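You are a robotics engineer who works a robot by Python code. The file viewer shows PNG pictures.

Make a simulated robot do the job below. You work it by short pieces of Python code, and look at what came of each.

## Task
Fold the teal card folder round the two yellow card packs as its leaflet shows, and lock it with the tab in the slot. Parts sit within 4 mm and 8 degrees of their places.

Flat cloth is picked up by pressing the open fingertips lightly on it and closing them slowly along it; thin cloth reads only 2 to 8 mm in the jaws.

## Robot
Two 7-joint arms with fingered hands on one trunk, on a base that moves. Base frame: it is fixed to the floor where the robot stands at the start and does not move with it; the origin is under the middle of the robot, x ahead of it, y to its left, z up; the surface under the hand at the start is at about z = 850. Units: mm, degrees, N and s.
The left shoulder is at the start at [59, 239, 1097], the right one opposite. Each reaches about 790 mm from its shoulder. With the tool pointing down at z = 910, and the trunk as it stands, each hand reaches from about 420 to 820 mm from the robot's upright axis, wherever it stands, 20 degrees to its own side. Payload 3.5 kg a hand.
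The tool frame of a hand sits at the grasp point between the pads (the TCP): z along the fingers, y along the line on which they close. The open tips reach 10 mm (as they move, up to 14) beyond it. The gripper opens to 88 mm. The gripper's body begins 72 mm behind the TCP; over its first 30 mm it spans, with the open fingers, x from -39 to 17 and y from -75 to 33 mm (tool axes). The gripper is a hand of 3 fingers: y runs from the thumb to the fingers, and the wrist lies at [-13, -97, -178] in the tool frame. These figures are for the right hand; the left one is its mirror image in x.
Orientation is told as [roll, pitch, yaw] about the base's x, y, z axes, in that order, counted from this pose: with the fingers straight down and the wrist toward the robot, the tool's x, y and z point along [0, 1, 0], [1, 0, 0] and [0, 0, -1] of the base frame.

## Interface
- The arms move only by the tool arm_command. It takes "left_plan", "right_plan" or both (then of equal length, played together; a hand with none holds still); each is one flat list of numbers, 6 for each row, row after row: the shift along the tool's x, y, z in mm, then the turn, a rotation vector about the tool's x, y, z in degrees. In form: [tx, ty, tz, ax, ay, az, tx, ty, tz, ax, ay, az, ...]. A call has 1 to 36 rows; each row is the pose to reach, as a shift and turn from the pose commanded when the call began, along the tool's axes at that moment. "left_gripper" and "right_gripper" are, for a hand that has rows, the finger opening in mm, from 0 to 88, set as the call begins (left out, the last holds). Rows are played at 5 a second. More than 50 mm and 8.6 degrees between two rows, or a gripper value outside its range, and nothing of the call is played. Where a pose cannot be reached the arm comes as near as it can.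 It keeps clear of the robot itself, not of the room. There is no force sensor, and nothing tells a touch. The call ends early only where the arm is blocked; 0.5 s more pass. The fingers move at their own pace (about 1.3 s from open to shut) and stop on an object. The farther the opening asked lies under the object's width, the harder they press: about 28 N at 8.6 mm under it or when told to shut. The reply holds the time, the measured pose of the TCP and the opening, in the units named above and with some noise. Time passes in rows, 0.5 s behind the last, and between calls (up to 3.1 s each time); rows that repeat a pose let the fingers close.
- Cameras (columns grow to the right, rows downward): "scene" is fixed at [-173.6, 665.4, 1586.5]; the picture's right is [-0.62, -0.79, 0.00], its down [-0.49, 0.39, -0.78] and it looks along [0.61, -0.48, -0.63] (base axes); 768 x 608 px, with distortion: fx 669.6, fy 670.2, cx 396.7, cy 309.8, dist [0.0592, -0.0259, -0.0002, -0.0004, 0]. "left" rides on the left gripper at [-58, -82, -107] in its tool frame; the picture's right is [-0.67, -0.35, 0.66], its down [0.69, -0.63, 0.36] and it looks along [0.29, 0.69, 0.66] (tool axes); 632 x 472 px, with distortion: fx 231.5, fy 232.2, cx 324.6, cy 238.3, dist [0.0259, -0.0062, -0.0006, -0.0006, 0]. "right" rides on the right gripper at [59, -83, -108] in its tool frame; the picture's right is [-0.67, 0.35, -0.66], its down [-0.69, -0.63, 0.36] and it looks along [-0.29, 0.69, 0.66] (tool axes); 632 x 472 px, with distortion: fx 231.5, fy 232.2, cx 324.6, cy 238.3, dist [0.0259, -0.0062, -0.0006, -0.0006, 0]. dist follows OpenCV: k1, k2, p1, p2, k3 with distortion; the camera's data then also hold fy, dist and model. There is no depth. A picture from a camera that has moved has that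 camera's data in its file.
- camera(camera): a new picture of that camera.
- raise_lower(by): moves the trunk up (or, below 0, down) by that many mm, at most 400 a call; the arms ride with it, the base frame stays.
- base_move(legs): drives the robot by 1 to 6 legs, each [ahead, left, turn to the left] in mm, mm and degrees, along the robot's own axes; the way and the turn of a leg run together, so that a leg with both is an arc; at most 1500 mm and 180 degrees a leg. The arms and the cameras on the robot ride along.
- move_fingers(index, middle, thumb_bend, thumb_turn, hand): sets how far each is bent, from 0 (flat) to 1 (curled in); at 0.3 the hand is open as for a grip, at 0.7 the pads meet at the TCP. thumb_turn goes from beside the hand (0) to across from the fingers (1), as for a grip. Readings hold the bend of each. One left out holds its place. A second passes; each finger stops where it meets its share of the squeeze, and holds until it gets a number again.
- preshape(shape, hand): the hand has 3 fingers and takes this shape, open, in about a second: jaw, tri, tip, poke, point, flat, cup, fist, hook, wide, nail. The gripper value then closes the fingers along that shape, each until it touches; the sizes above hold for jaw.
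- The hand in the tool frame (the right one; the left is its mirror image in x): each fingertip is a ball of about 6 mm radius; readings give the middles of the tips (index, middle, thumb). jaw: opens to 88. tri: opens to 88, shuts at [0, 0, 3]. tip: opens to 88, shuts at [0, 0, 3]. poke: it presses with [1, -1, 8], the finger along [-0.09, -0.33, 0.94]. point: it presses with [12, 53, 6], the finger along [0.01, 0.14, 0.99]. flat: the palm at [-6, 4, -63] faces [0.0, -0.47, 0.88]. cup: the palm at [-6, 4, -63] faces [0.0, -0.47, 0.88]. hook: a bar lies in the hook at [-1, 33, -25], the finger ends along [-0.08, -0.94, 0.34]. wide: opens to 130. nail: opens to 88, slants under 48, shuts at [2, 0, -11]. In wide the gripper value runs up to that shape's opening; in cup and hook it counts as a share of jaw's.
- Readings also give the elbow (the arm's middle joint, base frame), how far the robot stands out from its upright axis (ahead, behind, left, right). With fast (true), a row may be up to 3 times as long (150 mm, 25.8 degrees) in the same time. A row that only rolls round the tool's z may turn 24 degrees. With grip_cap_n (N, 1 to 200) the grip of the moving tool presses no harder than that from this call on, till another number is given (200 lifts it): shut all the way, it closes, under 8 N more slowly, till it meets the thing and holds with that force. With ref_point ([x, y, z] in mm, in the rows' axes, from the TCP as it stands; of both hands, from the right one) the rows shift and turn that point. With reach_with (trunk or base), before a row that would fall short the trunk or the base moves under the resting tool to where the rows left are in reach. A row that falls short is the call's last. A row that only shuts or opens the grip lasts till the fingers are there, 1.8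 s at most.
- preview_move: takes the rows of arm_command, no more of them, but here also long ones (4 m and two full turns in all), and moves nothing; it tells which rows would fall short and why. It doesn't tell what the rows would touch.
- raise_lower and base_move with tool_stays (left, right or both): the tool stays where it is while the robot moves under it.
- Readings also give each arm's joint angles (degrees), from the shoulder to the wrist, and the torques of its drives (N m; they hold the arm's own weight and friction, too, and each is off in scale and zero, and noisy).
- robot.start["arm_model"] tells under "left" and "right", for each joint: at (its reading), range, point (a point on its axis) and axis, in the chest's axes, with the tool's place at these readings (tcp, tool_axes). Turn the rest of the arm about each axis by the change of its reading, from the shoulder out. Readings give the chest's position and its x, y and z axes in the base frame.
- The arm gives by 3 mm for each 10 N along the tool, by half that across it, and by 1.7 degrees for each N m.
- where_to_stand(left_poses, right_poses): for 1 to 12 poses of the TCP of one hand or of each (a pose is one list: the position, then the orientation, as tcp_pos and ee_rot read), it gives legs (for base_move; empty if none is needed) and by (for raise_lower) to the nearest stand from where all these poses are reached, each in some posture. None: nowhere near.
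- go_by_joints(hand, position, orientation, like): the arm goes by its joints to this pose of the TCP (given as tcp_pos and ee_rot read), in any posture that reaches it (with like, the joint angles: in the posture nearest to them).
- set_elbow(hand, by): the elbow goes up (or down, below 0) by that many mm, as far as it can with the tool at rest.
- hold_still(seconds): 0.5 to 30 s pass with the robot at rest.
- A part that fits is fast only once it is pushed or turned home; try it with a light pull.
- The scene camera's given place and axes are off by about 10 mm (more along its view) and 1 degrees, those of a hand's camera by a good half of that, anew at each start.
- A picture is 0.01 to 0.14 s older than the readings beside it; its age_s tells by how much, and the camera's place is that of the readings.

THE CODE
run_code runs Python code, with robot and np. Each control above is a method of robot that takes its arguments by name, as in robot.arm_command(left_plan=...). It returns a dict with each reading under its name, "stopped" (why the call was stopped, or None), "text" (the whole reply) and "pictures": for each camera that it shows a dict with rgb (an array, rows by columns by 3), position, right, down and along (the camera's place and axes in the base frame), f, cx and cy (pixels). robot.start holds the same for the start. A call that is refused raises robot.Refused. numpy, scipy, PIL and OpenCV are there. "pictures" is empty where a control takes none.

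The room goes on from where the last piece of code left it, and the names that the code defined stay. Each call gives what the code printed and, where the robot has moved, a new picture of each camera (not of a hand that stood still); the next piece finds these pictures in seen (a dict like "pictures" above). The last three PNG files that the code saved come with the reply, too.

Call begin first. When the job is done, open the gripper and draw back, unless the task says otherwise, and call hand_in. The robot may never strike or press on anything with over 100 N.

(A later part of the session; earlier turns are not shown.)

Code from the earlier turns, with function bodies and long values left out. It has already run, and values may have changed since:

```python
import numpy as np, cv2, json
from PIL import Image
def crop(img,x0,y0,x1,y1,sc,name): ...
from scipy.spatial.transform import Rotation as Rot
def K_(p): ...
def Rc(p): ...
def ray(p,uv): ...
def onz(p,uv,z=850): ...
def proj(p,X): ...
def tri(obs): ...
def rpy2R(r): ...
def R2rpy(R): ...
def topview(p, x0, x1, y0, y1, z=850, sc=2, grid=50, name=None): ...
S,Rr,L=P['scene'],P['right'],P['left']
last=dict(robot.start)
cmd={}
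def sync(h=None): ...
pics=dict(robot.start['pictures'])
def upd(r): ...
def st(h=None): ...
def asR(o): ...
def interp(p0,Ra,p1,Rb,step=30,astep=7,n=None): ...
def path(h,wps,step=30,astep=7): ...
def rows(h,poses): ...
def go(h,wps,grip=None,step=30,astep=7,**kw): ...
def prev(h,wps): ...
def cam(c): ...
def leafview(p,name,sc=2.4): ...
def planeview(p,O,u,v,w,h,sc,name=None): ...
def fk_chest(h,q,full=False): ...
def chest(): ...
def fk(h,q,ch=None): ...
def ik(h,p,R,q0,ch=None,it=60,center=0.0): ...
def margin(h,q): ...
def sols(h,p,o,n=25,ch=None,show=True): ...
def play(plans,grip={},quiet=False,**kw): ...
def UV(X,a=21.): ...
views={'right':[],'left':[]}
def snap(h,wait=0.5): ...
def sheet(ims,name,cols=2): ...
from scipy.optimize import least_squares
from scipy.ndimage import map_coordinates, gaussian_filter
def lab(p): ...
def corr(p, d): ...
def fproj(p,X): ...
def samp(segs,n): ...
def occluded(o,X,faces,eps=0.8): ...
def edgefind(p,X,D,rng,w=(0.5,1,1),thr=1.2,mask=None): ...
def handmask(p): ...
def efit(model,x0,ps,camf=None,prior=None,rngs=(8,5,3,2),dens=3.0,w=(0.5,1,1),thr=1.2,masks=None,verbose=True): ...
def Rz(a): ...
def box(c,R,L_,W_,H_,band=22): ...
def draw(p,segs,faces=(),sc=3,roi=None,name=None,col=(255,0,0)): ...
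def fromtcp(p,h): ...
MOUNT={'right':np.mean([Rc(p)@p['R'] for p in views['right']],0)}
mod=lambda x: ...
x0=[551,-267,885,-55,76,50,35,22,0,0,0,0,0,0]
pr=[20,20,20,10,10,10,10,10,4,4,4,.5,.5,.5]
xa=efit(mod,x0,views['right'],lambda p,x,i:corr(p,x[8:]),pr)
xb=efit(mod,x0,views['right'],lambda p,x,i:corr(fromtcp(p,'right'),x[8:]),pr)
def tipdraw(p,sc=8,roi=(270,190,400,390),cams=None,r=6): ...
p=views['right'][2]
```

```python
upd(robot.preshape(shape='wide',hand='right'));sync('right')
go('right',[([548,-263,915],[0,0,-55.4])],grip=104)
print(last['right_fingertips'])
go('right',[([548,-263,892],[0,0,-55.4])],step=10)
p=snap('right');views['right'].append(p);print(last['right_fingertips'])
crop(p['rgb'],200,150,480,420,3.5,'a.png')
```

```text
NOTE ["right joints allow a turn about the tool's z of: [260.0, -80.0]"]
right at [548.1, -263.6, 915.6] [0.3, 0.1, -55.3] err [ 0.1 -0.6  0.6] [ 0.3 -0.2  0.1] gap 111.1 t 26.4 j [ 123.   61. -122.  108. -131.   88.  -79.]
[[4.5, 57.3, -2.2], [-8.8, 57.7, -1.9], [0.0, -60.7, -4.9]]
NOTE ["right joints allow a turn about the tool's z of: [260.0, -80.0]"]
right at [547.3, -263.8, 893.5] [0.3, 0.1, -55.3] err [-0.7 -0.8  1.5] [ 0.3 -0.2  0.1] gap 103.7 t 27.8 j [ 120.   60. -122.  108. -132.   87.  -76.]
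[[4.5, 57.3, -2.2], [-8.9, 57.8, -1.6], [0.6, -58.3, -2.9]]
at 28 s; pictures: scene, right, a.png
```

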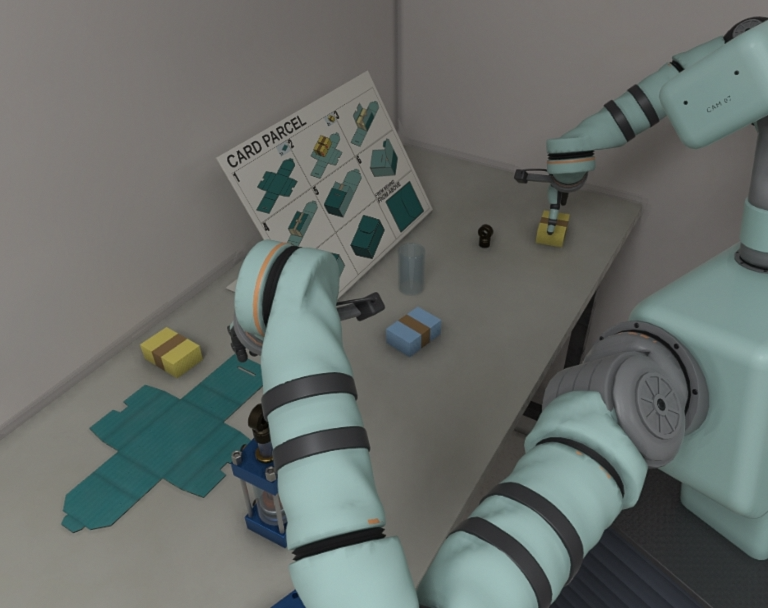

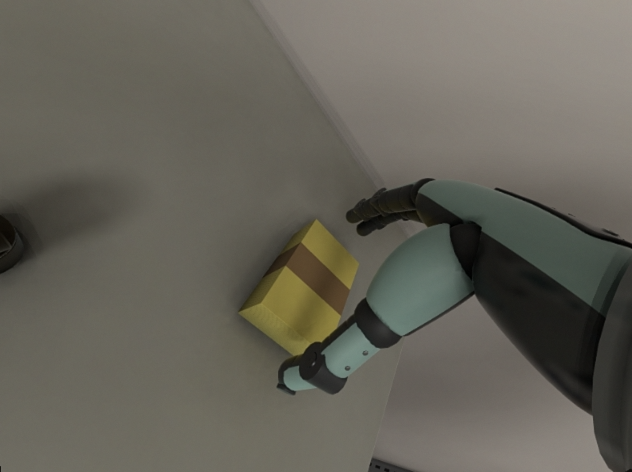

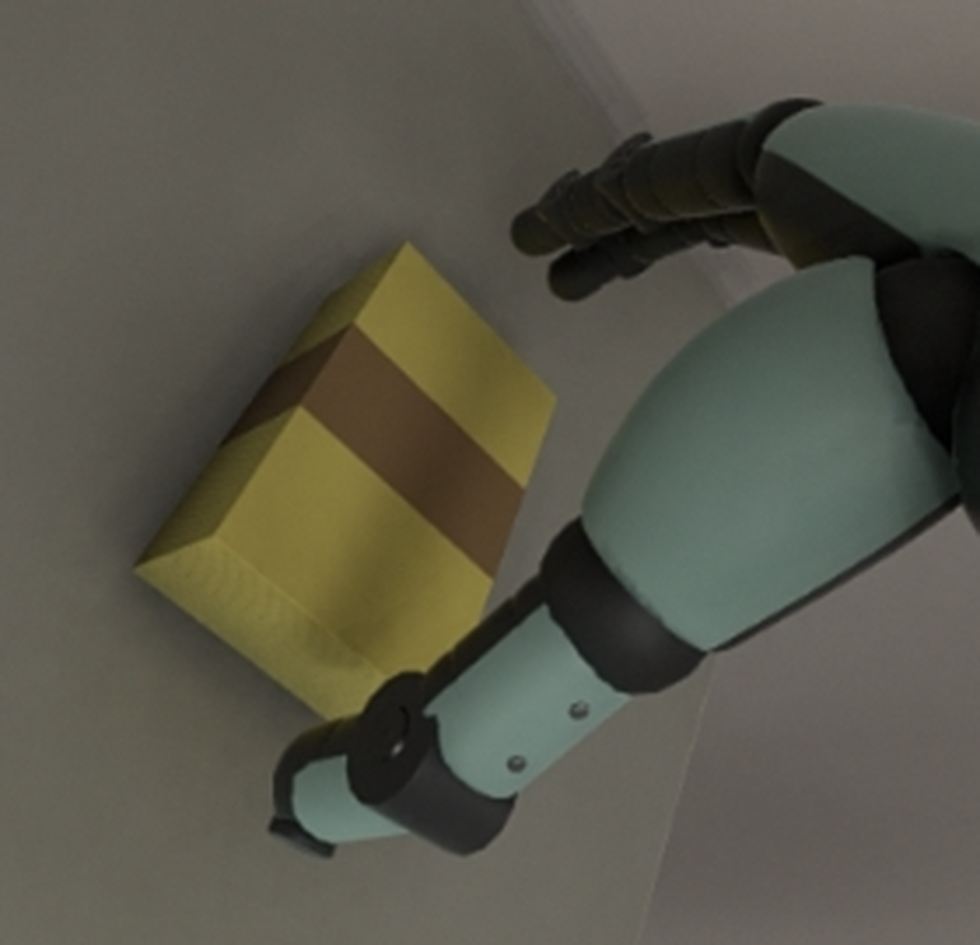

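```python
go('right',[([548,-263,868],None)],step=8)
def hold(h,n=3,grip=None,**kw): return play({h:[cmd[h]]*n},{h:grip},**kw)
hold('right',8,grip=60,grip_cap_n=12)
print(last['right_fingertips'])
p=snap('right');pg0=p
go('right',[([548,-263,900],None)],step=10)
p=snap('right');pg1=p;print(last['right_fingertips'])
sheet([cv2.resize(q['rgb'][150:420,200:480],None,fx=2.5,fy=2.5,interpolation=cv2.INTER_CUBIC) for q in(pg0,pg1)],'a.png')
```

```text
NOTE ["right joints allow a turn about the tool's z of: [260.0, -80.0]"]
right at [548.5, -263.8, 868.1] [0.3, 0.1, -55.3] err [ 0.5 -0.8  0.1] [ 0.3 -0.2  0.1] gap 103.7 t 29.5 j [ 117.   58. -122.  106. -134.   85.  -73.]
NOTE ["right joints allow a turn about the tool's z of: [260.0, -80.0]"]
right at [548.4, -263.7, 868.5] [0.3, 0.2, -55.3] err [ 0.4 -0.7  0.5] [ 0.3 -0.1  0.1] gap 72.9 t 31.6 j [ 117.   58. -122.  106. -134.   85.  -73.]
[[4.6, 40.0, 3.1], [-8.2, 40.9, 2.4], [-0.5, -46.3, 1.9]]
NOTE ["right joints allow a turn about the tool's z of: [260.0, -80.0]"]
right at [548.1, -263.5, 899.4] [0.3, 0.1, -55.3] err [ 0.1 -0.5 -0.6] [ 0.3 -0.2  0.1] gap 73.0 t 33.4 j [ 121.   60. -122.  108. -132.   88.  -77.]
[[4.6, 40.0, 3.1], [-8.2, 40.9, 2.4], [-0.5, -46.3, 1.9]]
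at 34 s; pictures: scene, right, a.png
```

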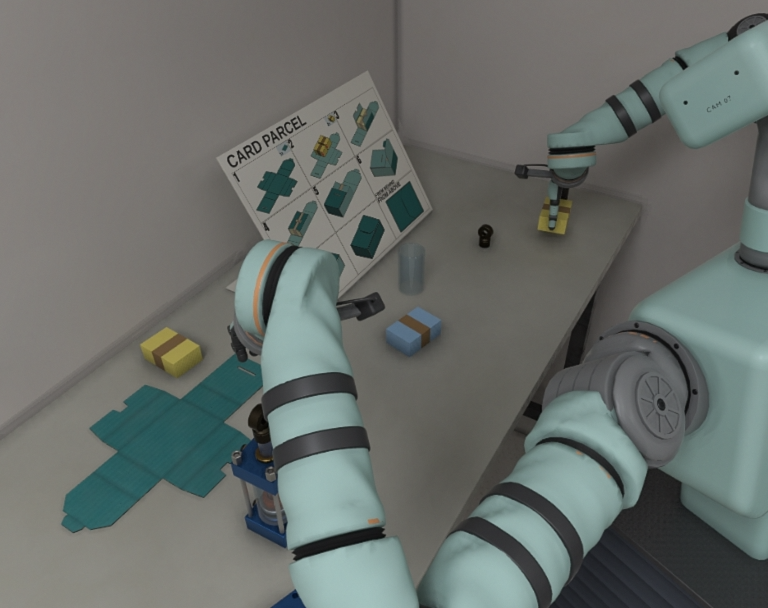

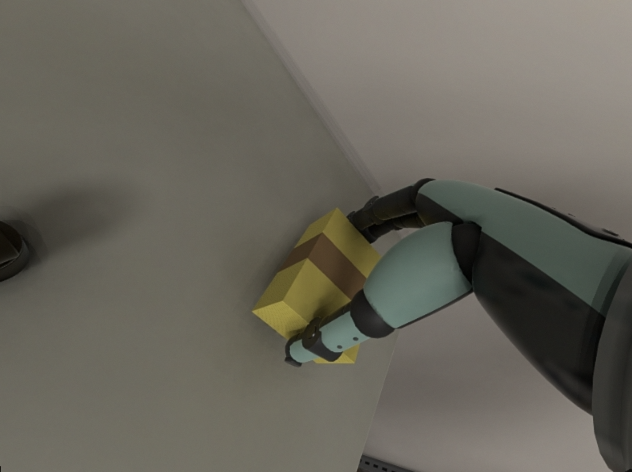

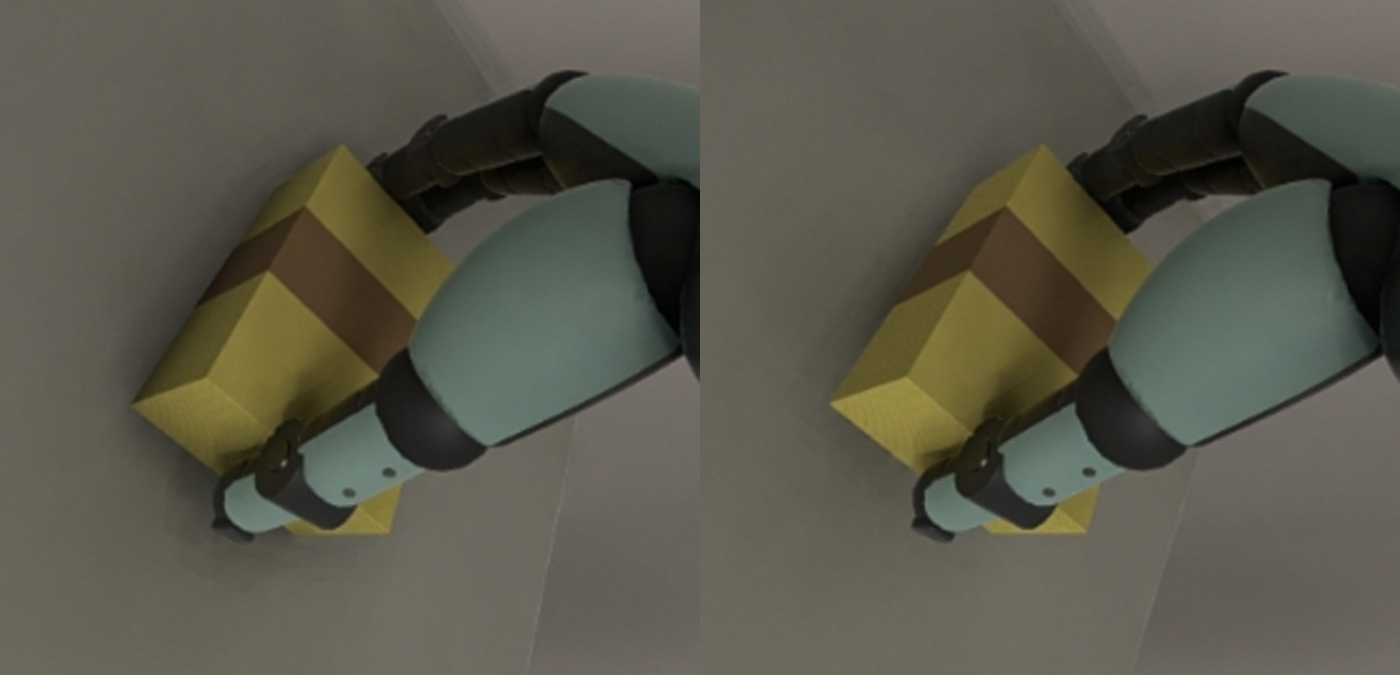

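```python
go('right',[([540,-250,1000],None),([480,-160,1040],[0,0,-20])])
print(UV(onz(L,[(170,458),(240,340),(355,110)])).round())
for w in [([480,560,1040],[0,0,0]),([500,560,960],[0,0,-10])]:
    _=sols('left',*w)
prev('left',[([480,560,1060],[0,0,0]),([520,560,980],[0,0,-10])])
```

```text
NOTE ["right joints allow a turn about the tool's z of: [290.0, -60.0]"]
right at [479.0, -159.8, 1039.5] [0.1, -0.1, -19.8] err [-1.   0.2 -0.5] [ 0.1 -0.1  0.2] gap 73.4 t 36.7 j [ 142.   67. -113.  126. -123.   86. -101.]
[[832. 941. 850.]
 [826. 608. 850.]
 [891. -30. 850.]]
[ 17.  87.  22.  85. 114. -95.  27.] m 50.0 elb [ 127.  536. 1093.]
[ 114.   30.  102.   89.  -29. -116.  -53.] m 45.0 elb [ 378.  286. 1198.]
[117.  30. 105.  89.  73. 111.  50.] m 42.0 elb [ 373.  286. 1214.]
[ 74. 115. -66.  88. -82.  62. 157.] m 15.0 elb [ 101.  518. 1211.]
[ 49.  51.  44.  87. 145. 160.  87.] m 4.0 elb [259. 456. 987.]
[ 22.  74.  18.  81. 108. -94.  11.] m 56.0 elb [ 148.  524. 1031.]
[ 100.   29.  104.   83.  -12. -123.  -55.] m 41.0 elb [ 386.  303. 1124.]
[105.  30. 110.  83.  81. 115.  41.] m 37.0 elb [ 384.  303. 1151.]
[ 21. 102. -17.  81. 131. -58.  -6.] m 33.0 elb [ 126.  530. 1157.]
[ 72. 108. -76.  83. -68.  51. 140.] m 32.0 elb [ 132.  523. 1189.]
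[ 36. 106. -36.  82. -72.  54. 142.] m 30.0 elb [ 129.  526. 1175.]
[-42. 117.  31.  76. 152. -46. -22.] m 12.0 elb [ 140.  509. 1209.]
[ 55.  36.  57.  83. 129. 157.  63.] m 7.0 elb [297. 396. 956.]
[ -32.  145.  -17.   77. -134.  -44.  -69.] m 2.0 elb [ 212.  431. 1278.]
every row is in reach
left fingertips at the last pose, as now bent (base frame): [[567.0, 546.0, 980.0], [570.0, 559.0, 979.0], [470.0, 568.0, 981.0]]
at 37 s; pictures: scene, right
```

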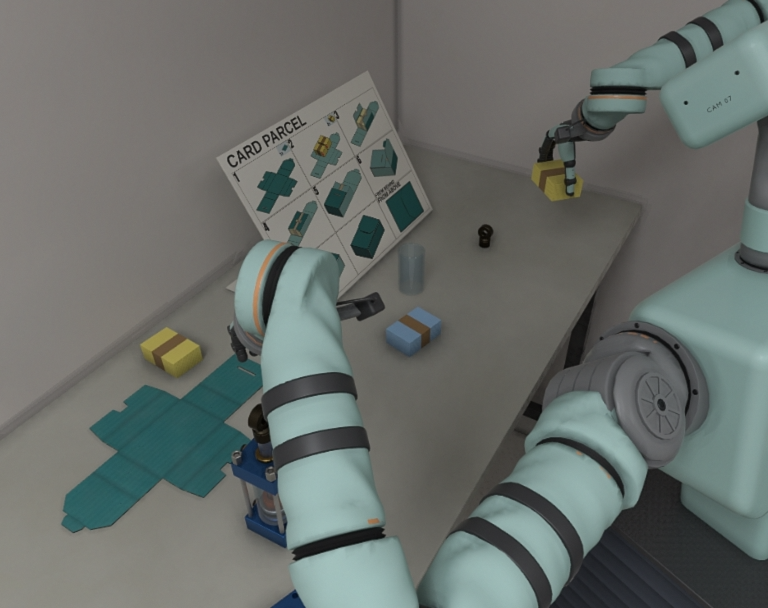

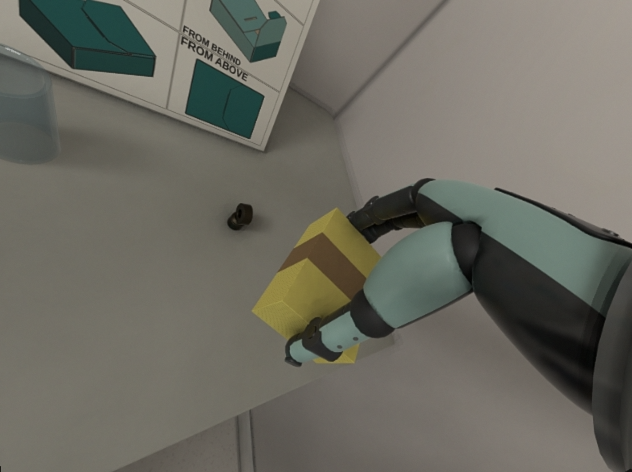

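```python
sync('left')
go('left',[([380,520,1120],[0,0,30]),([380,560,1120],[0,0,70])])
p=snap('left');views['left'].append(p)
_=topview(p,-200,900,200,1400,sc=0.9,grid=100,name='a.png')
```

```text
NOTE ["left joints allow a turn about the tool's z of: [110.0, -20.0]"]
left at [380.1, 559.6, 1120.5] [-0.5, -0.3, 70.0] err [ 0.1 -0.4  0.5] [ 0.1 -0.6 -0. ] gap 87.6 t 39.4 j [ -49.  101.   84.  104.  120. -132.  125.]
at 40 s; pictures: scene, left, a.png
```

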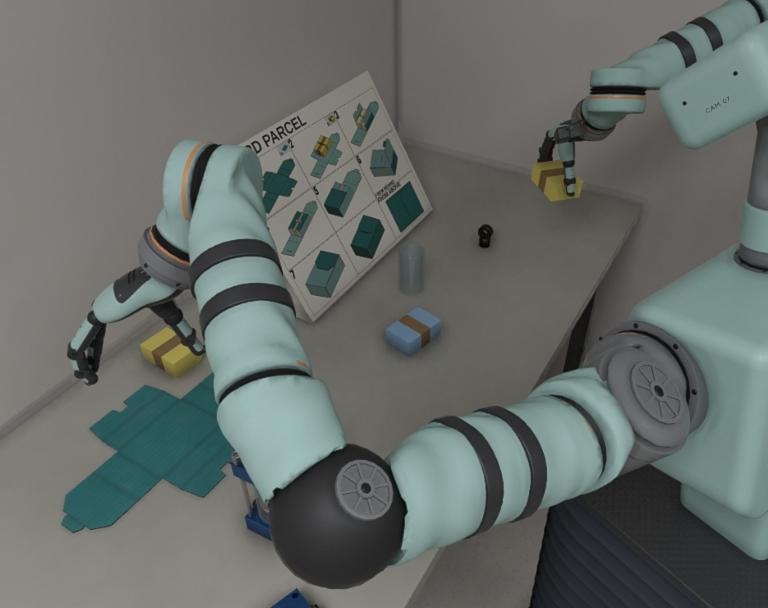

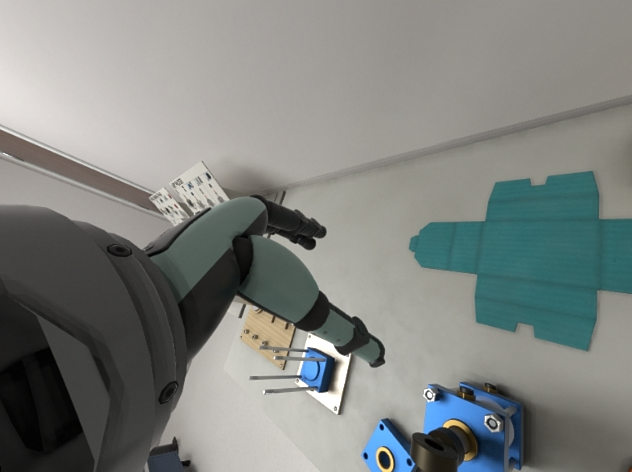

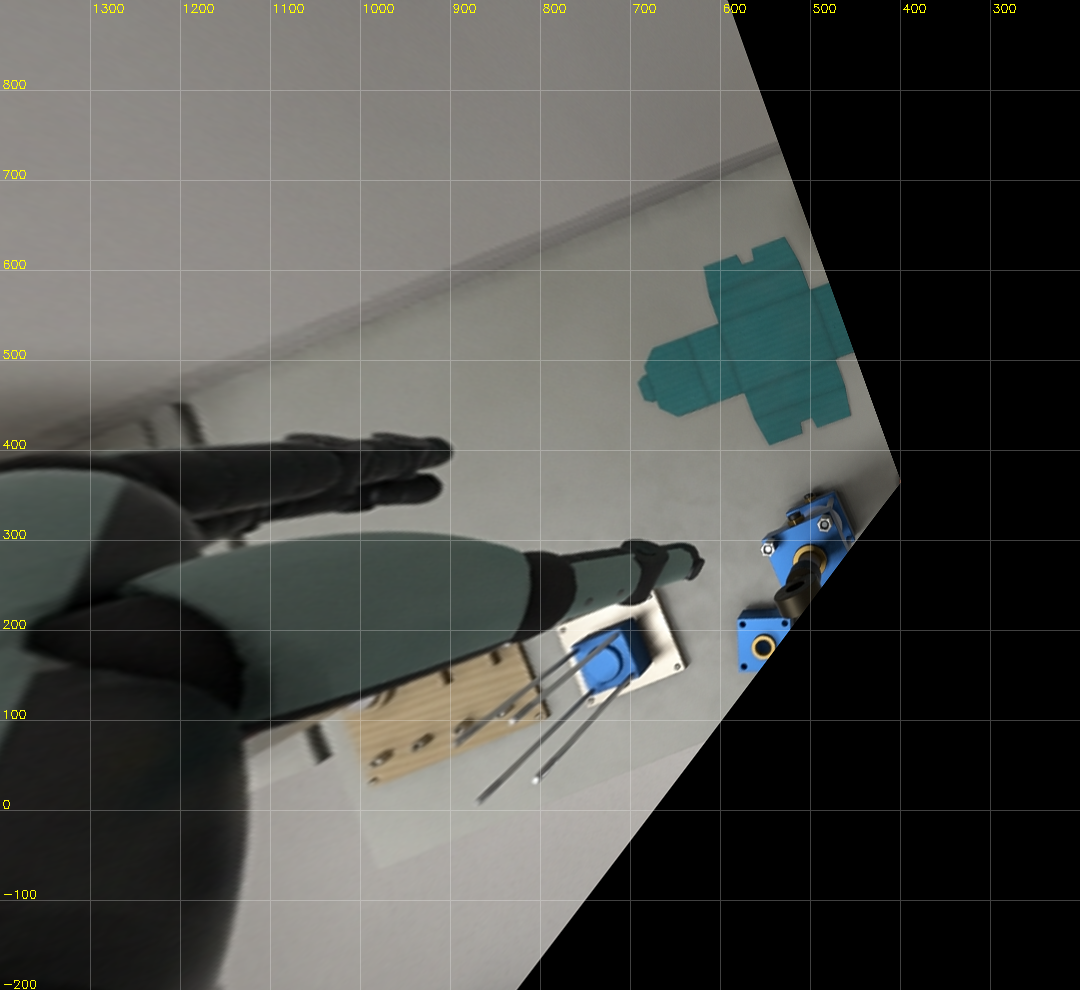

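```python
go('left',[([400,460,1120],[0,0,0])])
r=upd(robot.raise_lower(by=80));print(r['stopped']);st()
r=upd(robot.base_move(legs=[[0,0,20.8],[0,312,0]]));print(r['text']);sync()
```

```text
NOTE ["left joints allow a turn about the tool's z of: [50.0, -80.0]"]
left at [397.5, 459.1, 1121.6] [0.1, 0.1, 0.0] err [-2.5 -0.9  1.6] [ 0.1  0.1 -0. ] gap 87.6 t 43.3 j [ -31.   95.   74.  109.  128. -100.   50.]
None
left [398.6, 458.6, 1200.2] [0.0, 0.0, 0.0] gap 87.6 j [-12.1, 97.9, 47.7, 106.0, 124.8, -97.5, 48.9] elb [52.1, 539.0, 1244.0]
right [479.1, -160.7, 1119.0] [0.1, 0.0, -19.8] gap 76.1 j [125.7, 65.0, -104.5, 119.6, -127.3, 89.2, -105.6] elb [260.4, -391.1, 1377.0]
time_s: 48.6
left_tcp_pos: [96.3, 858.3, 1201.5]
left_ee_rot: [-0.1, -0.2, 21.1]
left_finger_gap: 87.6
left_shape: jaw
left_bend: [0.3, 0.3, 0.3, 0.97]
left_fingertips: [[-5.8, 48.8, 1.7], [8.7, 50.2, 3.2], [0.1, -50.0, 0.6]]
left_joint angles: [-12.1, 97.9, 48.1, 106.0, 124.9, -97.8, 49.1]
left_joint torques: [4.7, 10.25, 5.08, -0.26, -0.07, 0.28, 0.02]
left_elbow: [-252.5, 805.9, 1245.8]
right_tcp_pos: [395.0, 308.9, 1121.1]
right_ee_rot: [0.0, -0.2, 1.4]
right_finger_gap: 76.1
right_shape: wide
right_bend: [0.39, 0.39, 0.32, 0.98]
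right_fingertips: [[4.6, 40.0, 3.1], [-9.0, 39.7, 2.9], [-1.0, -48.5, 1.7]]
right_joint angles: [126.0, 65.2, -104.5, 119.7, -127.3, 89.2, -105.7]
right_joint torques: [9.42, 2.05, 5.18, -3.06, -0.41, -0.15, -0.04]
right_elbow: [273.2, 14.1, 1374.8]
trunk travel left (down, up): [-265.0, 189.0]
robot x, y, heading: [-109.3, 284.9, 21.2]
stands out: [536.0, 265.0, 603.0, 461.0]
chest position: [-109.0, 287.3, 1189.3]
chest axes: [[0.9283, 0.3586, -0.0982], [-0.3605, 0.9328, -0.0016], [0.0911, 0.0369, 0.9952]]
at 49 s; pictures: scene, right, left
```

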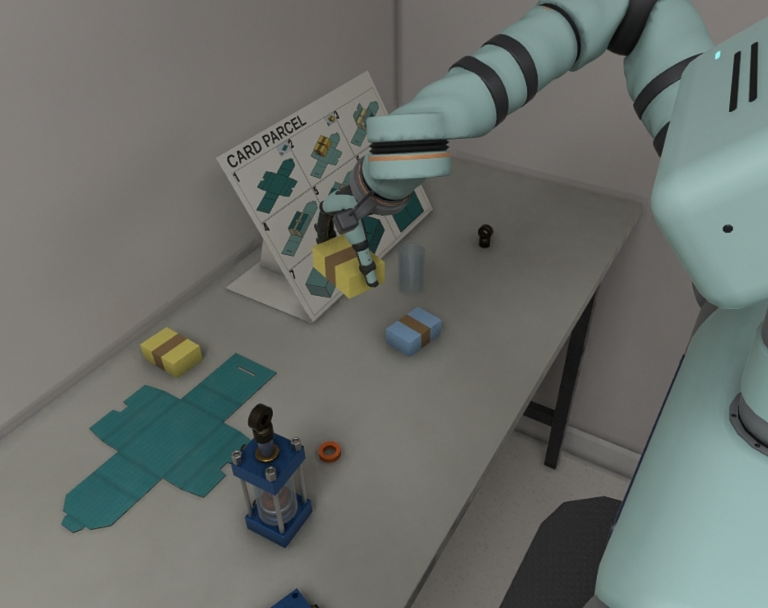

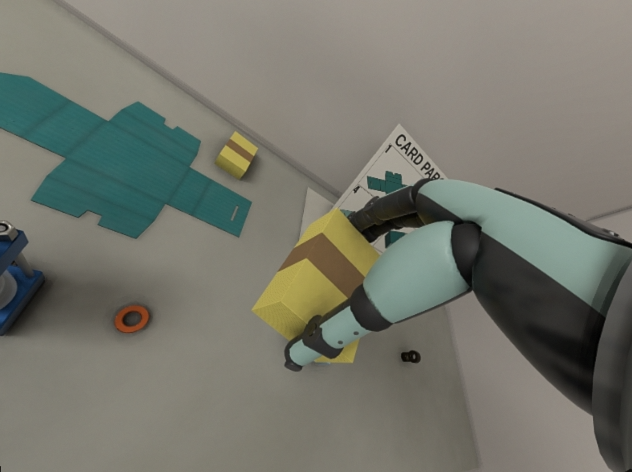

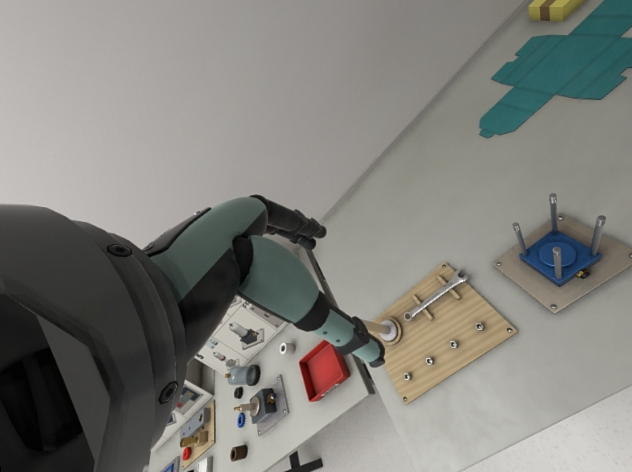

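```python
r=upd(robot.base_move(legs=[[90,0,0]]));print(r['stopped'],last['robot x, y, heading'],last['stands out'],last['right_fingertips'],last['right_finger_gap']);sync()
S1=cam('scene')
def XY(u,v,z,a=21.):
    c,s_=np.cos(np.radians(a)),np.sin(np.radians(a));return np.array([u*c-v*s_,u*s_+v*c,z])
print('cyl top',tri([(S1,(260,404)),(views['left'][0],(432,436))]))
print('nut',tri([(S1,(237,452.5)),(views['left'][0],(429,395.5))]),tri([(S1,(296.5,441.5)),(views['left'][0],(494,423))]))
prev('left',[(XY(600,520,1150),[0,0,0]),(XY(690,400,1000),[0,0,-10])])
```

```text
None [-28.0, 319.8, 21.2] [537.0, 263.0, 602.0, 462.0] [[4.6, 40.0, 3.1], [-9.0, 39.7, 2.9], [-1.0, -48.5, 1.7]] 76.9
cyl top (array([ 325.71281393,  480.01981456, 1038.91290128]), [array([-11.8,   2.5]), array([14.4, 27.5])])
nut (array([327.0581457 , 510.29258191, 981.0549043 ]), [array([-6.4,  1. ]), array([5.5, 9.5])]) (array([331.12750139, 454.06138508, 946.65127167]), [array([-20.7,   5. ]), array([27.1, 40.6])])
every row is in reach
left fingertips at the last pose, as now bent (base frame): [[547.0, 606.0, 999.0], [551.0, 620.0, 998.0], [451.0, 629.0, 1000.0]]
at 50 s; pictures: scene, right, left
```

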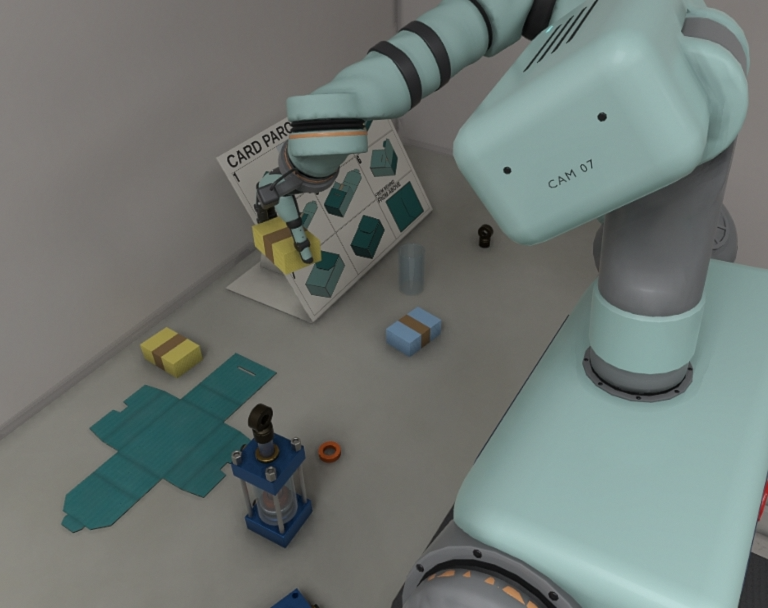

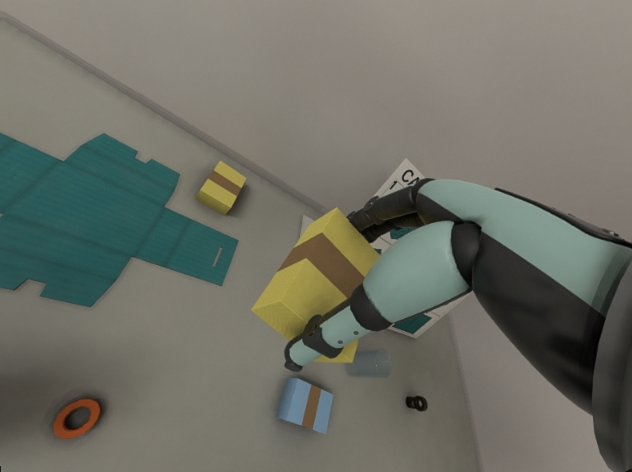

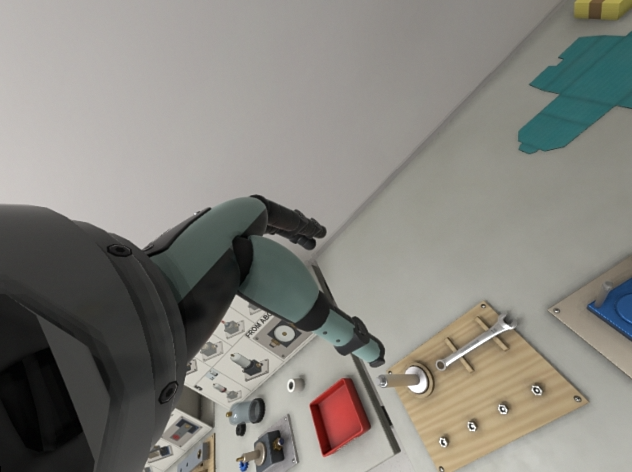

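```python
TW=Rz(-21.)
def picT(p):
    q={k:v for k,v in p.items() if k!='lab'}
    for k in('position','right','down','along'): q[k]=TW@np.array(p[k],float)
    if 'tcp' in q: q['tcp']=TW@q['tcp'];q['R']=TW@q['R']
    return q
def upd(r):
    for h in('left','right'):
        if h+'_tcp_pos' in r:
            r[h+'_tcp_pos']=(TW@np.array(r[h+'_tcp_pos'])).round(1).tolist()
            e=list(r[h+'_ee_rot']);e[2]=round((e[2]-21+180)%360-180,1);r[h+'_ee_rot']=e
            r[h+'_elbow']=(TW@np.array(r[h+'_elbow'])).round(0).tolist()
    if 'chest position' in r:
        r['chest position']=(TW@np.array(r['chest position'])).tolist();r['chest axes']=(np.array(r['chest axes'])@TW.T).tolist()
    if r.get('pictures'): r['pictures']={k:picT(v) for k,v in r['pictures'].items()};pics.update(r['pictures'])
    for k,v in r.items():
        if k!='pictures': last[k]=v
    return r
def cam(c): return upd(robot.camera(camera=c))['pictures'][c]
def snap(h,wait=0.5):
    if wait: upd(robot.hold_still(seconds=wait))
    p=cam(h)
    p['tcp']=np.array(last[h+'_tcp_pos']);p['R']=rpy2R(last[h+'_ee_rot']);p['tips']=np.array(last[h+'_fingertips']);p['hand']=h
    return p
def prev(h,wps):
    p,R=cmd[h];ps=[]
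    for w in wps:
        R=R if w[1] is None else asR(w[1]); ps.append((np.array(w[0],float),R))
    r=robot.preview_move(**{h+'_plan':rows(h,ps)}); print([l for l in r['text'].split('\n') if 'fingertips' not in l]); return r
def play(plans,grip={},quiet=False,tol=8,**kw):
    n=max(len(v) for v in plans.values())
    plans={h:list(v)+[v[-1]]*(n-len(v)) for h,v in plans.items()}
    for i in range(0,n,36):
        a=dict(kw)
        for h,v in plans.items():
            a[h+'_plan']=rows(h,v[i:i+36])
            if h in grip and i==0 and grip[h] is not None: a[h+'_gripper']=grip[h]
        r=upd(robot.arm_command(**a))
        for h,v in plans.items(): cmd[h]=v[i:i+36][-1]
        extra=[l for l in r['text'].split('\n') if not any(l.startswith(k) for k in ('time_s','left_','right_','trunk travel','robot x','stands out','chest ','left joints allow','right joints allow'))]
        if extra: print('NOTE',extra)
        bad=r['stopped'] or any(np.linalg.norm(np.array(r[h+'_tcp_pos'])-cmd[h][0])>tol for h in plans) or any('short' in l for l in extra)
        if bad:
            print('STOPPED/SHORT',r['stopped'])
            for h in plans: print(h,r[h+'_tcp_pos'],r[h+'_ee_rot'],'wanted',cmd[h][0].round(1),r[h+'_joint angles']); sync(h)
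            raise RuntimeError('move ended short')
    if not quiet:
        for h in plans:
            e=np.array(r[h+'_tcp_pos'])-cmd[h][0]
            ea=np.degrees(Rot.from_matrix(rpy2R(r[h+'_ee_rot'])@cmd[h][1].T).as_rotvec())
            print(h[0],r[h+'_tcp_pos'],r[h+'_ee_rot'],'err',e.round(1),ea.round(1),'gap',r[h+'_finger_gap'],'j',np.round(r[h+'_joint angles']).astype(int),'elb',r[h+'_elbow'])
    return r
views={h:[picT(p) for p in v] for h,v in views.items()}
S0=picT(S);S1=picT(S1)
upd(robot.hold_still(seconds=0.5));sync();st()
views['left']=[]
go('left',[([600,520,1150],[0,0,-20]),([690,400,1000],[0,0,-30])])
p=snap('left');views['left'].append(p)
_=topview(p,540,820,80,540,sc=3,name='a.png')
```

```text
left [487.9, 766.7, 1202.1] [0.0, -0.1, 0.2] gap 87.6 j [-12.1, 98.0, 48.0, 105.9, 124.9, -97.7, 49.0] elb [139.0, 844.0, 1248.0]
right [569.6, 146.4, 1118.9] [0.1, -0.2, -19.5] gap 76.8 j [125.9, 65.1, -104.5, 119.6, -127.2, 89.2, -105.7] elb [348.0, -83.0, 1378.0]
l [687.8, 399.6, 1000.7] [0.0, -0.1, -30.0] err [-2.2 -0.4  0.7] [-0.  -0.1 -0. ] gap 87.6 j [ 66  37 -41  86  80 -87  46] elb [411.0, 653.0, 1101.0]
at 57 s; pictures: scene, left, a.png
```

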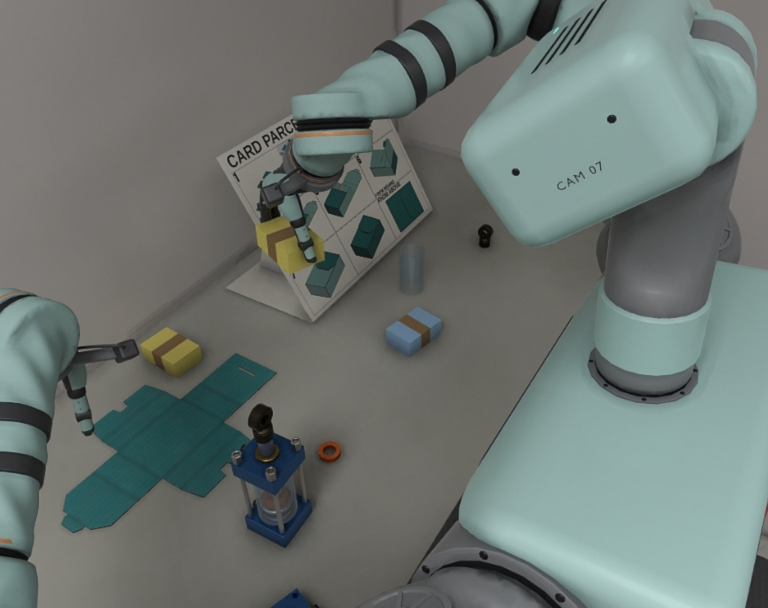

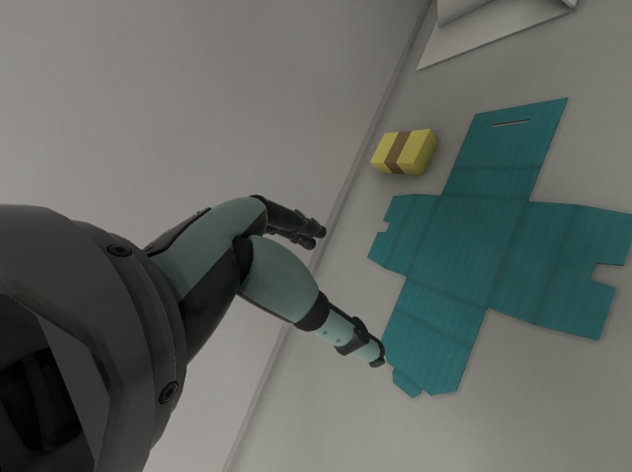

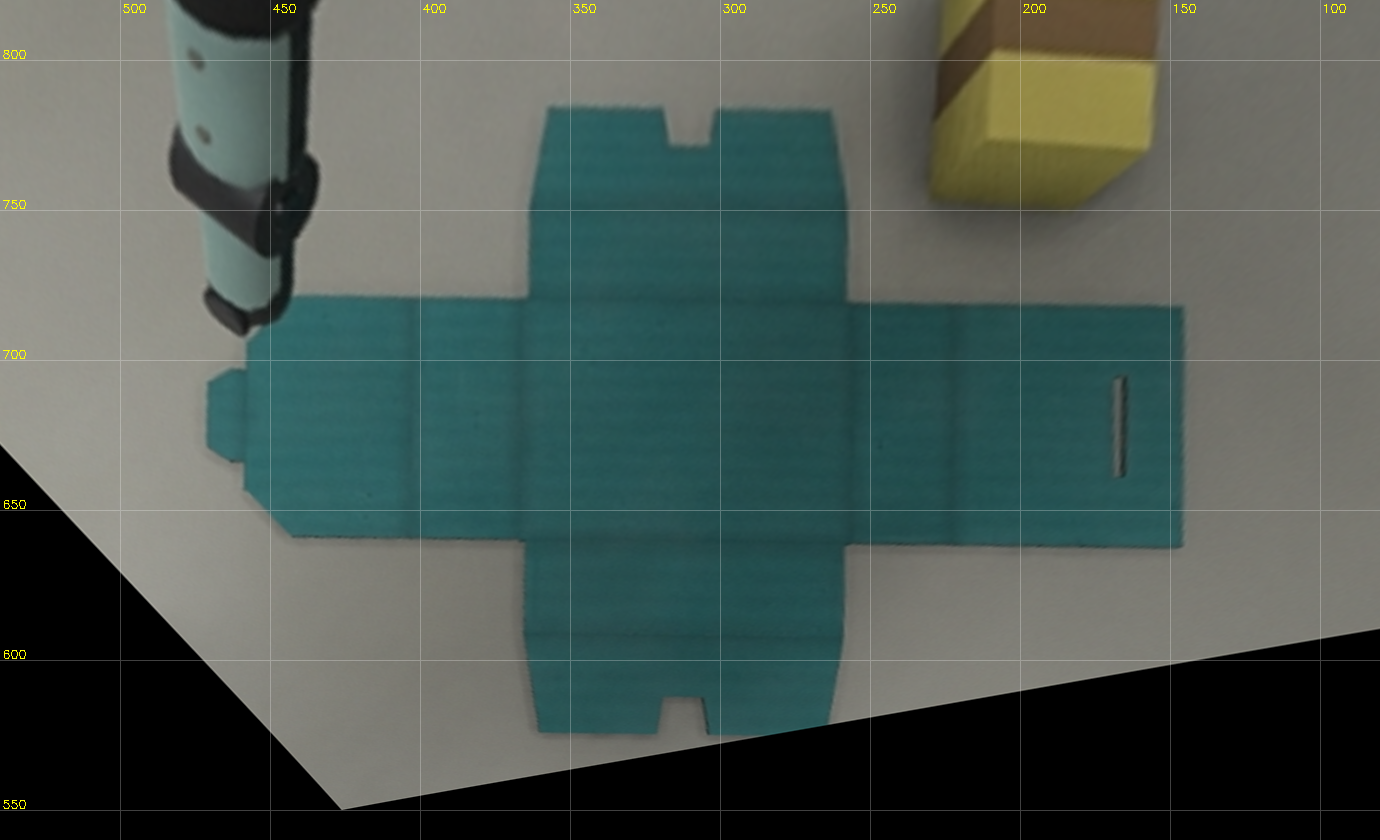

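```python
W=[([690,380,940],[0,0,-30]),([690,400,930],[0,0,-70]),([700,400,930],[-25,0,-70]),([720,400,930],[0,-25,-30]),([690,420,930],[0,20,-10]),([690,460,910],[-20,0,-40])]
prev('left',W)
for w in W:
    p,R=np.array(w[0],float),asR(w[1]);print((p+R@np.array([-58,-82,-107])).round(),(p+R@np.array([13,-97,-178])).round(),(p+R@np.array([0,55,8])).round(),(p+R@np.array([0,-55,8])).round())
```

```text
['left hand would fall short: row 3 (row 3: the arm is stretched; short by 3.0 mm and 6.0 degrees; another posture of the arm reaches the last pose; with reach_with the robot looks for a place from which the rows are in reach)']
[ 590.  371. 1047.] [ 612.  440. 1118.] [738. 352. 932.] [642. 408. 932.]
[ 607.  457. 1037.] [ 669.  496. 1108.] [709. 348. 922.] [671. 452. 922.]
[ 665.  475. 1051.] [ 749.  521. 1086.] [716. 347. 923.] [678. 451. 923.]
[587. 410. 992.] [ 585.  493. 1050.] [766. 373. 946.] [680. 423. 900.]
[ 640.  370. 1059.] [ 662.  438. 1130.] [738. 412. 904.] [636. 429. 941.]
[ 616.  499. 1030.] [ 663.  578. 1073.] [730. 423. 902.] [646. 493. 902.]
at 57 s; pictures: scene
```

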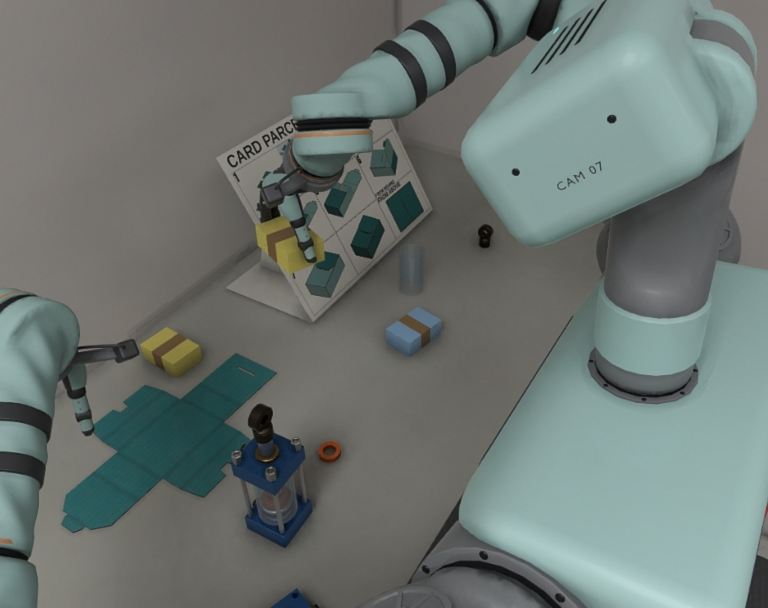

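```python
W=[([690,380,940],[0,0,-30]),([670,400,930],[0,0,-70]),([720,400,930],[0,-25,-30]),([690,420,930],[0,20,-10]),([680,460,910],[-20,0,-35])]
for w in W:
    go('left',[w]);p=snap('left');views['left'].append(p)
sheet([p['rgb'] for p in views['left']],'a.png',2)
```

```text
l [689.5, 378.8, 938.8] [0.0, 0.0, -30.0] err [-0.5 -1.2 -1.2] [ 0.  0. -0.] gap 87.6 j [ 62  32 -44  82  71 -80  44] elb [408.0, 636.0, 1070.0]
l [669.0, 399.0, 931.0] [0.3, -0.5, -70.0] err [-1. -1.  1.] [-0.4 -0.5  0. ] gap 87.6 j [ 61  34 -39  73 102 -82 -11] elb [402.0, 648.0, 1070.0]
NOTE ['stopped in row 6 (left hand): the arm was blocked; the commanded pose is now the measured one']
STOPPED/SHORT stopped in row 6 (left hand): the arm was blocked; the commanded pose is now the measured one
left [704.2, 402.2, 935.0] [2.3, -16.6, -44.3] wanted [720. 400. 930.] [50.6, 34.8, -33.7, 84.6, 71.5, -58.3, 9.3]
Traceback (most recent call last):
  File "code24", line 4, in <module>
    go('left',[w]);p=snap('left');views['left'].append(p)
    ~~^^^^^^^^^^^^
  File "code4", line 56, in go
    return play({h:path(h,wps,step,astep)},{h:grip},**kw)
  File "code22", line 47, in play
    raise RuntimeError('move ended short')
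RuntimeError: move ended short
at 62 s; pictures: scene, left
```

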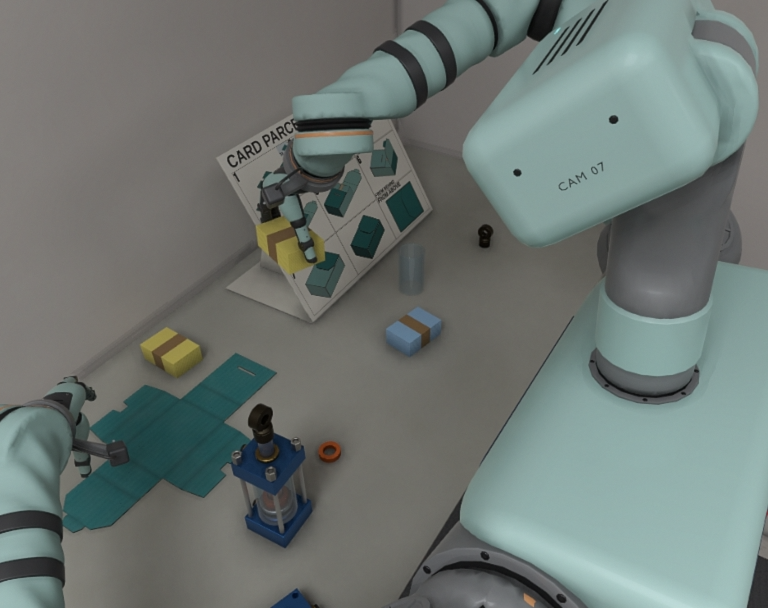

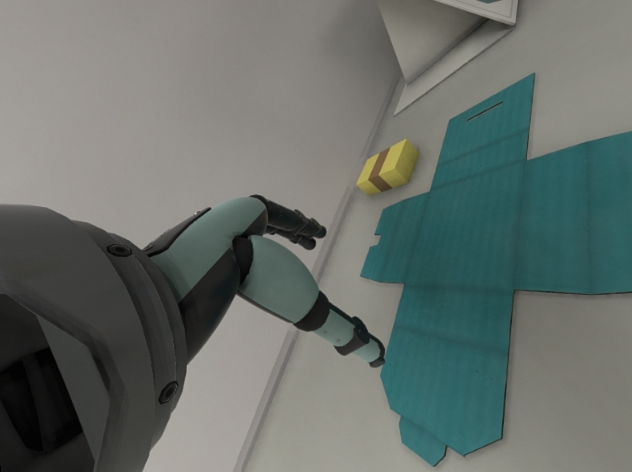

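```python
st('left');print(last['left_joint torques'])
print(fk('left',last['left_joint angles'])[2].round())
go('left',[([700,402,1000],None)],step=15)
r=upd(robot.set_elbow(hand='left',by=150));print(r['stopped']);st('left');sync('left')
```

```text
left [704.2, 402.2, 935.0] [2.3, -16.6, -44.3] gap 87.6 j [50.6, 34.8, -33.7, 84.6, 71.5, -58.3, 9.3] elb [369.0, 666.0, 1032.0]
[13.64, 3.78, 4.29, 3.43, 0.13, 0.33, -0.03]
[[ 128.  477. 1186.]
 [ 144.  543. 1191.]
 [ 206.  585. 1141.]
 [ 370.  665. 1032.]
 [ 457.  625. 1036.]
 [ 603.  505. 1082.]
 [ 636.  476. 1049.]]
l [700.8, 402.0, 999.5] [2.3, -16.4, -44.4] err [ 0.8  0.  -0.5] [ 0.1  0.1 -0.1] gap 87.6 j [ 56  38 -33  90  76 -66  17] elb [382.0, 677.0, 1061.0]
None
left [700.8, 402.3, 999.5] [2.4, -16.6, -44.3] gap 87.6 j [83.5, 55.8, -80.9, 90.6, 80.8, -30.0, 26.8] elb [397.0, 707.0, 1205.0]
at 65 s; pictures: scene, left
```

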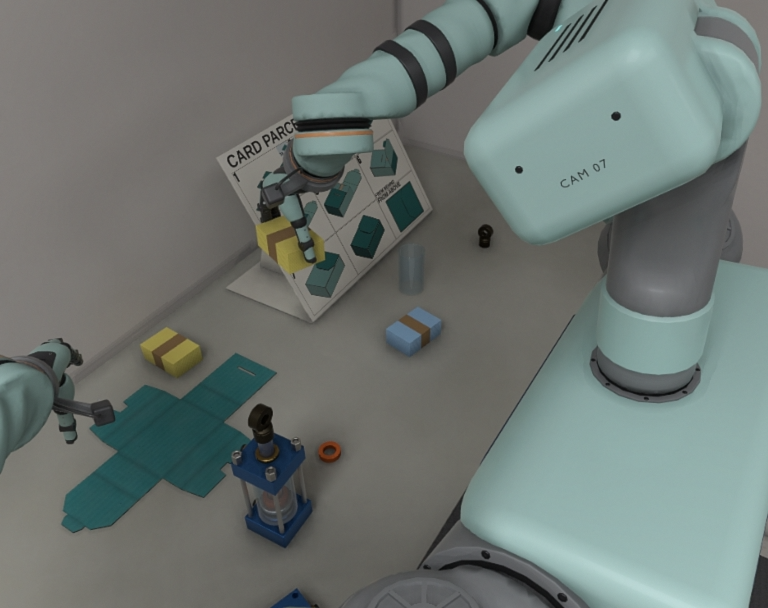

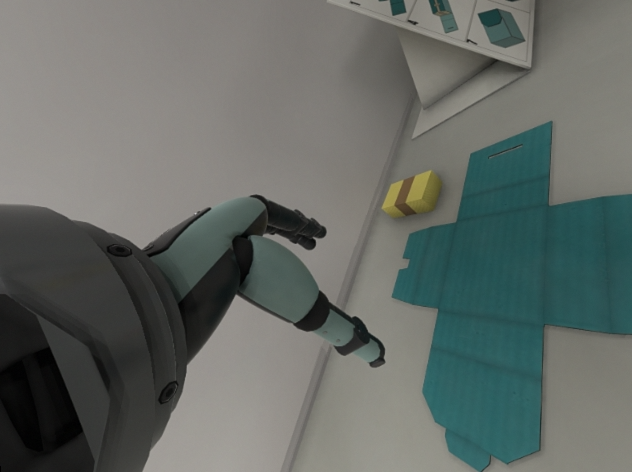

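```python
go('left',[([640,480,1150],[0,0,-20]),([480,680,1160],[0,0,0])])
pr1=snap('left')
go('left',[([430,720,1160],[0,10,0])])
pr2=snap('left')
sheet([cv2.resize(q['rgb'][200:472,360:632],None,fx=3,fy=3,interpolation=cv2.INTER_CUBIC) for q in(pr1,pr2)],'a.png')
sheet([topview(q,280,580,450,900,sc=2) for q in(pr1,pr2)],'b.png',1)
```

```text
l [477.6, 677.8, 1160.5] [-0.1, -0.4, -0.3] err [-2.4 -2.2  0.5] [-0.1 -0.4 -0.3] gap 87.6 j [107 118 -83 129 115 -78  60] elb [126.0, 828.0, 1294.0]
l [427.8, 719.4, 1161.0] [-0.2, 9.9, -0.3] err [-2.2 -0.6  1. ] [-0.2 -0.1 -0.3] gap 87.6 j [111 124 -85 125 130 -92  53] elb [100.0, 829.0, 1282.0]
at 71 s; pictures: scene, right, left, a.png, b.png
```

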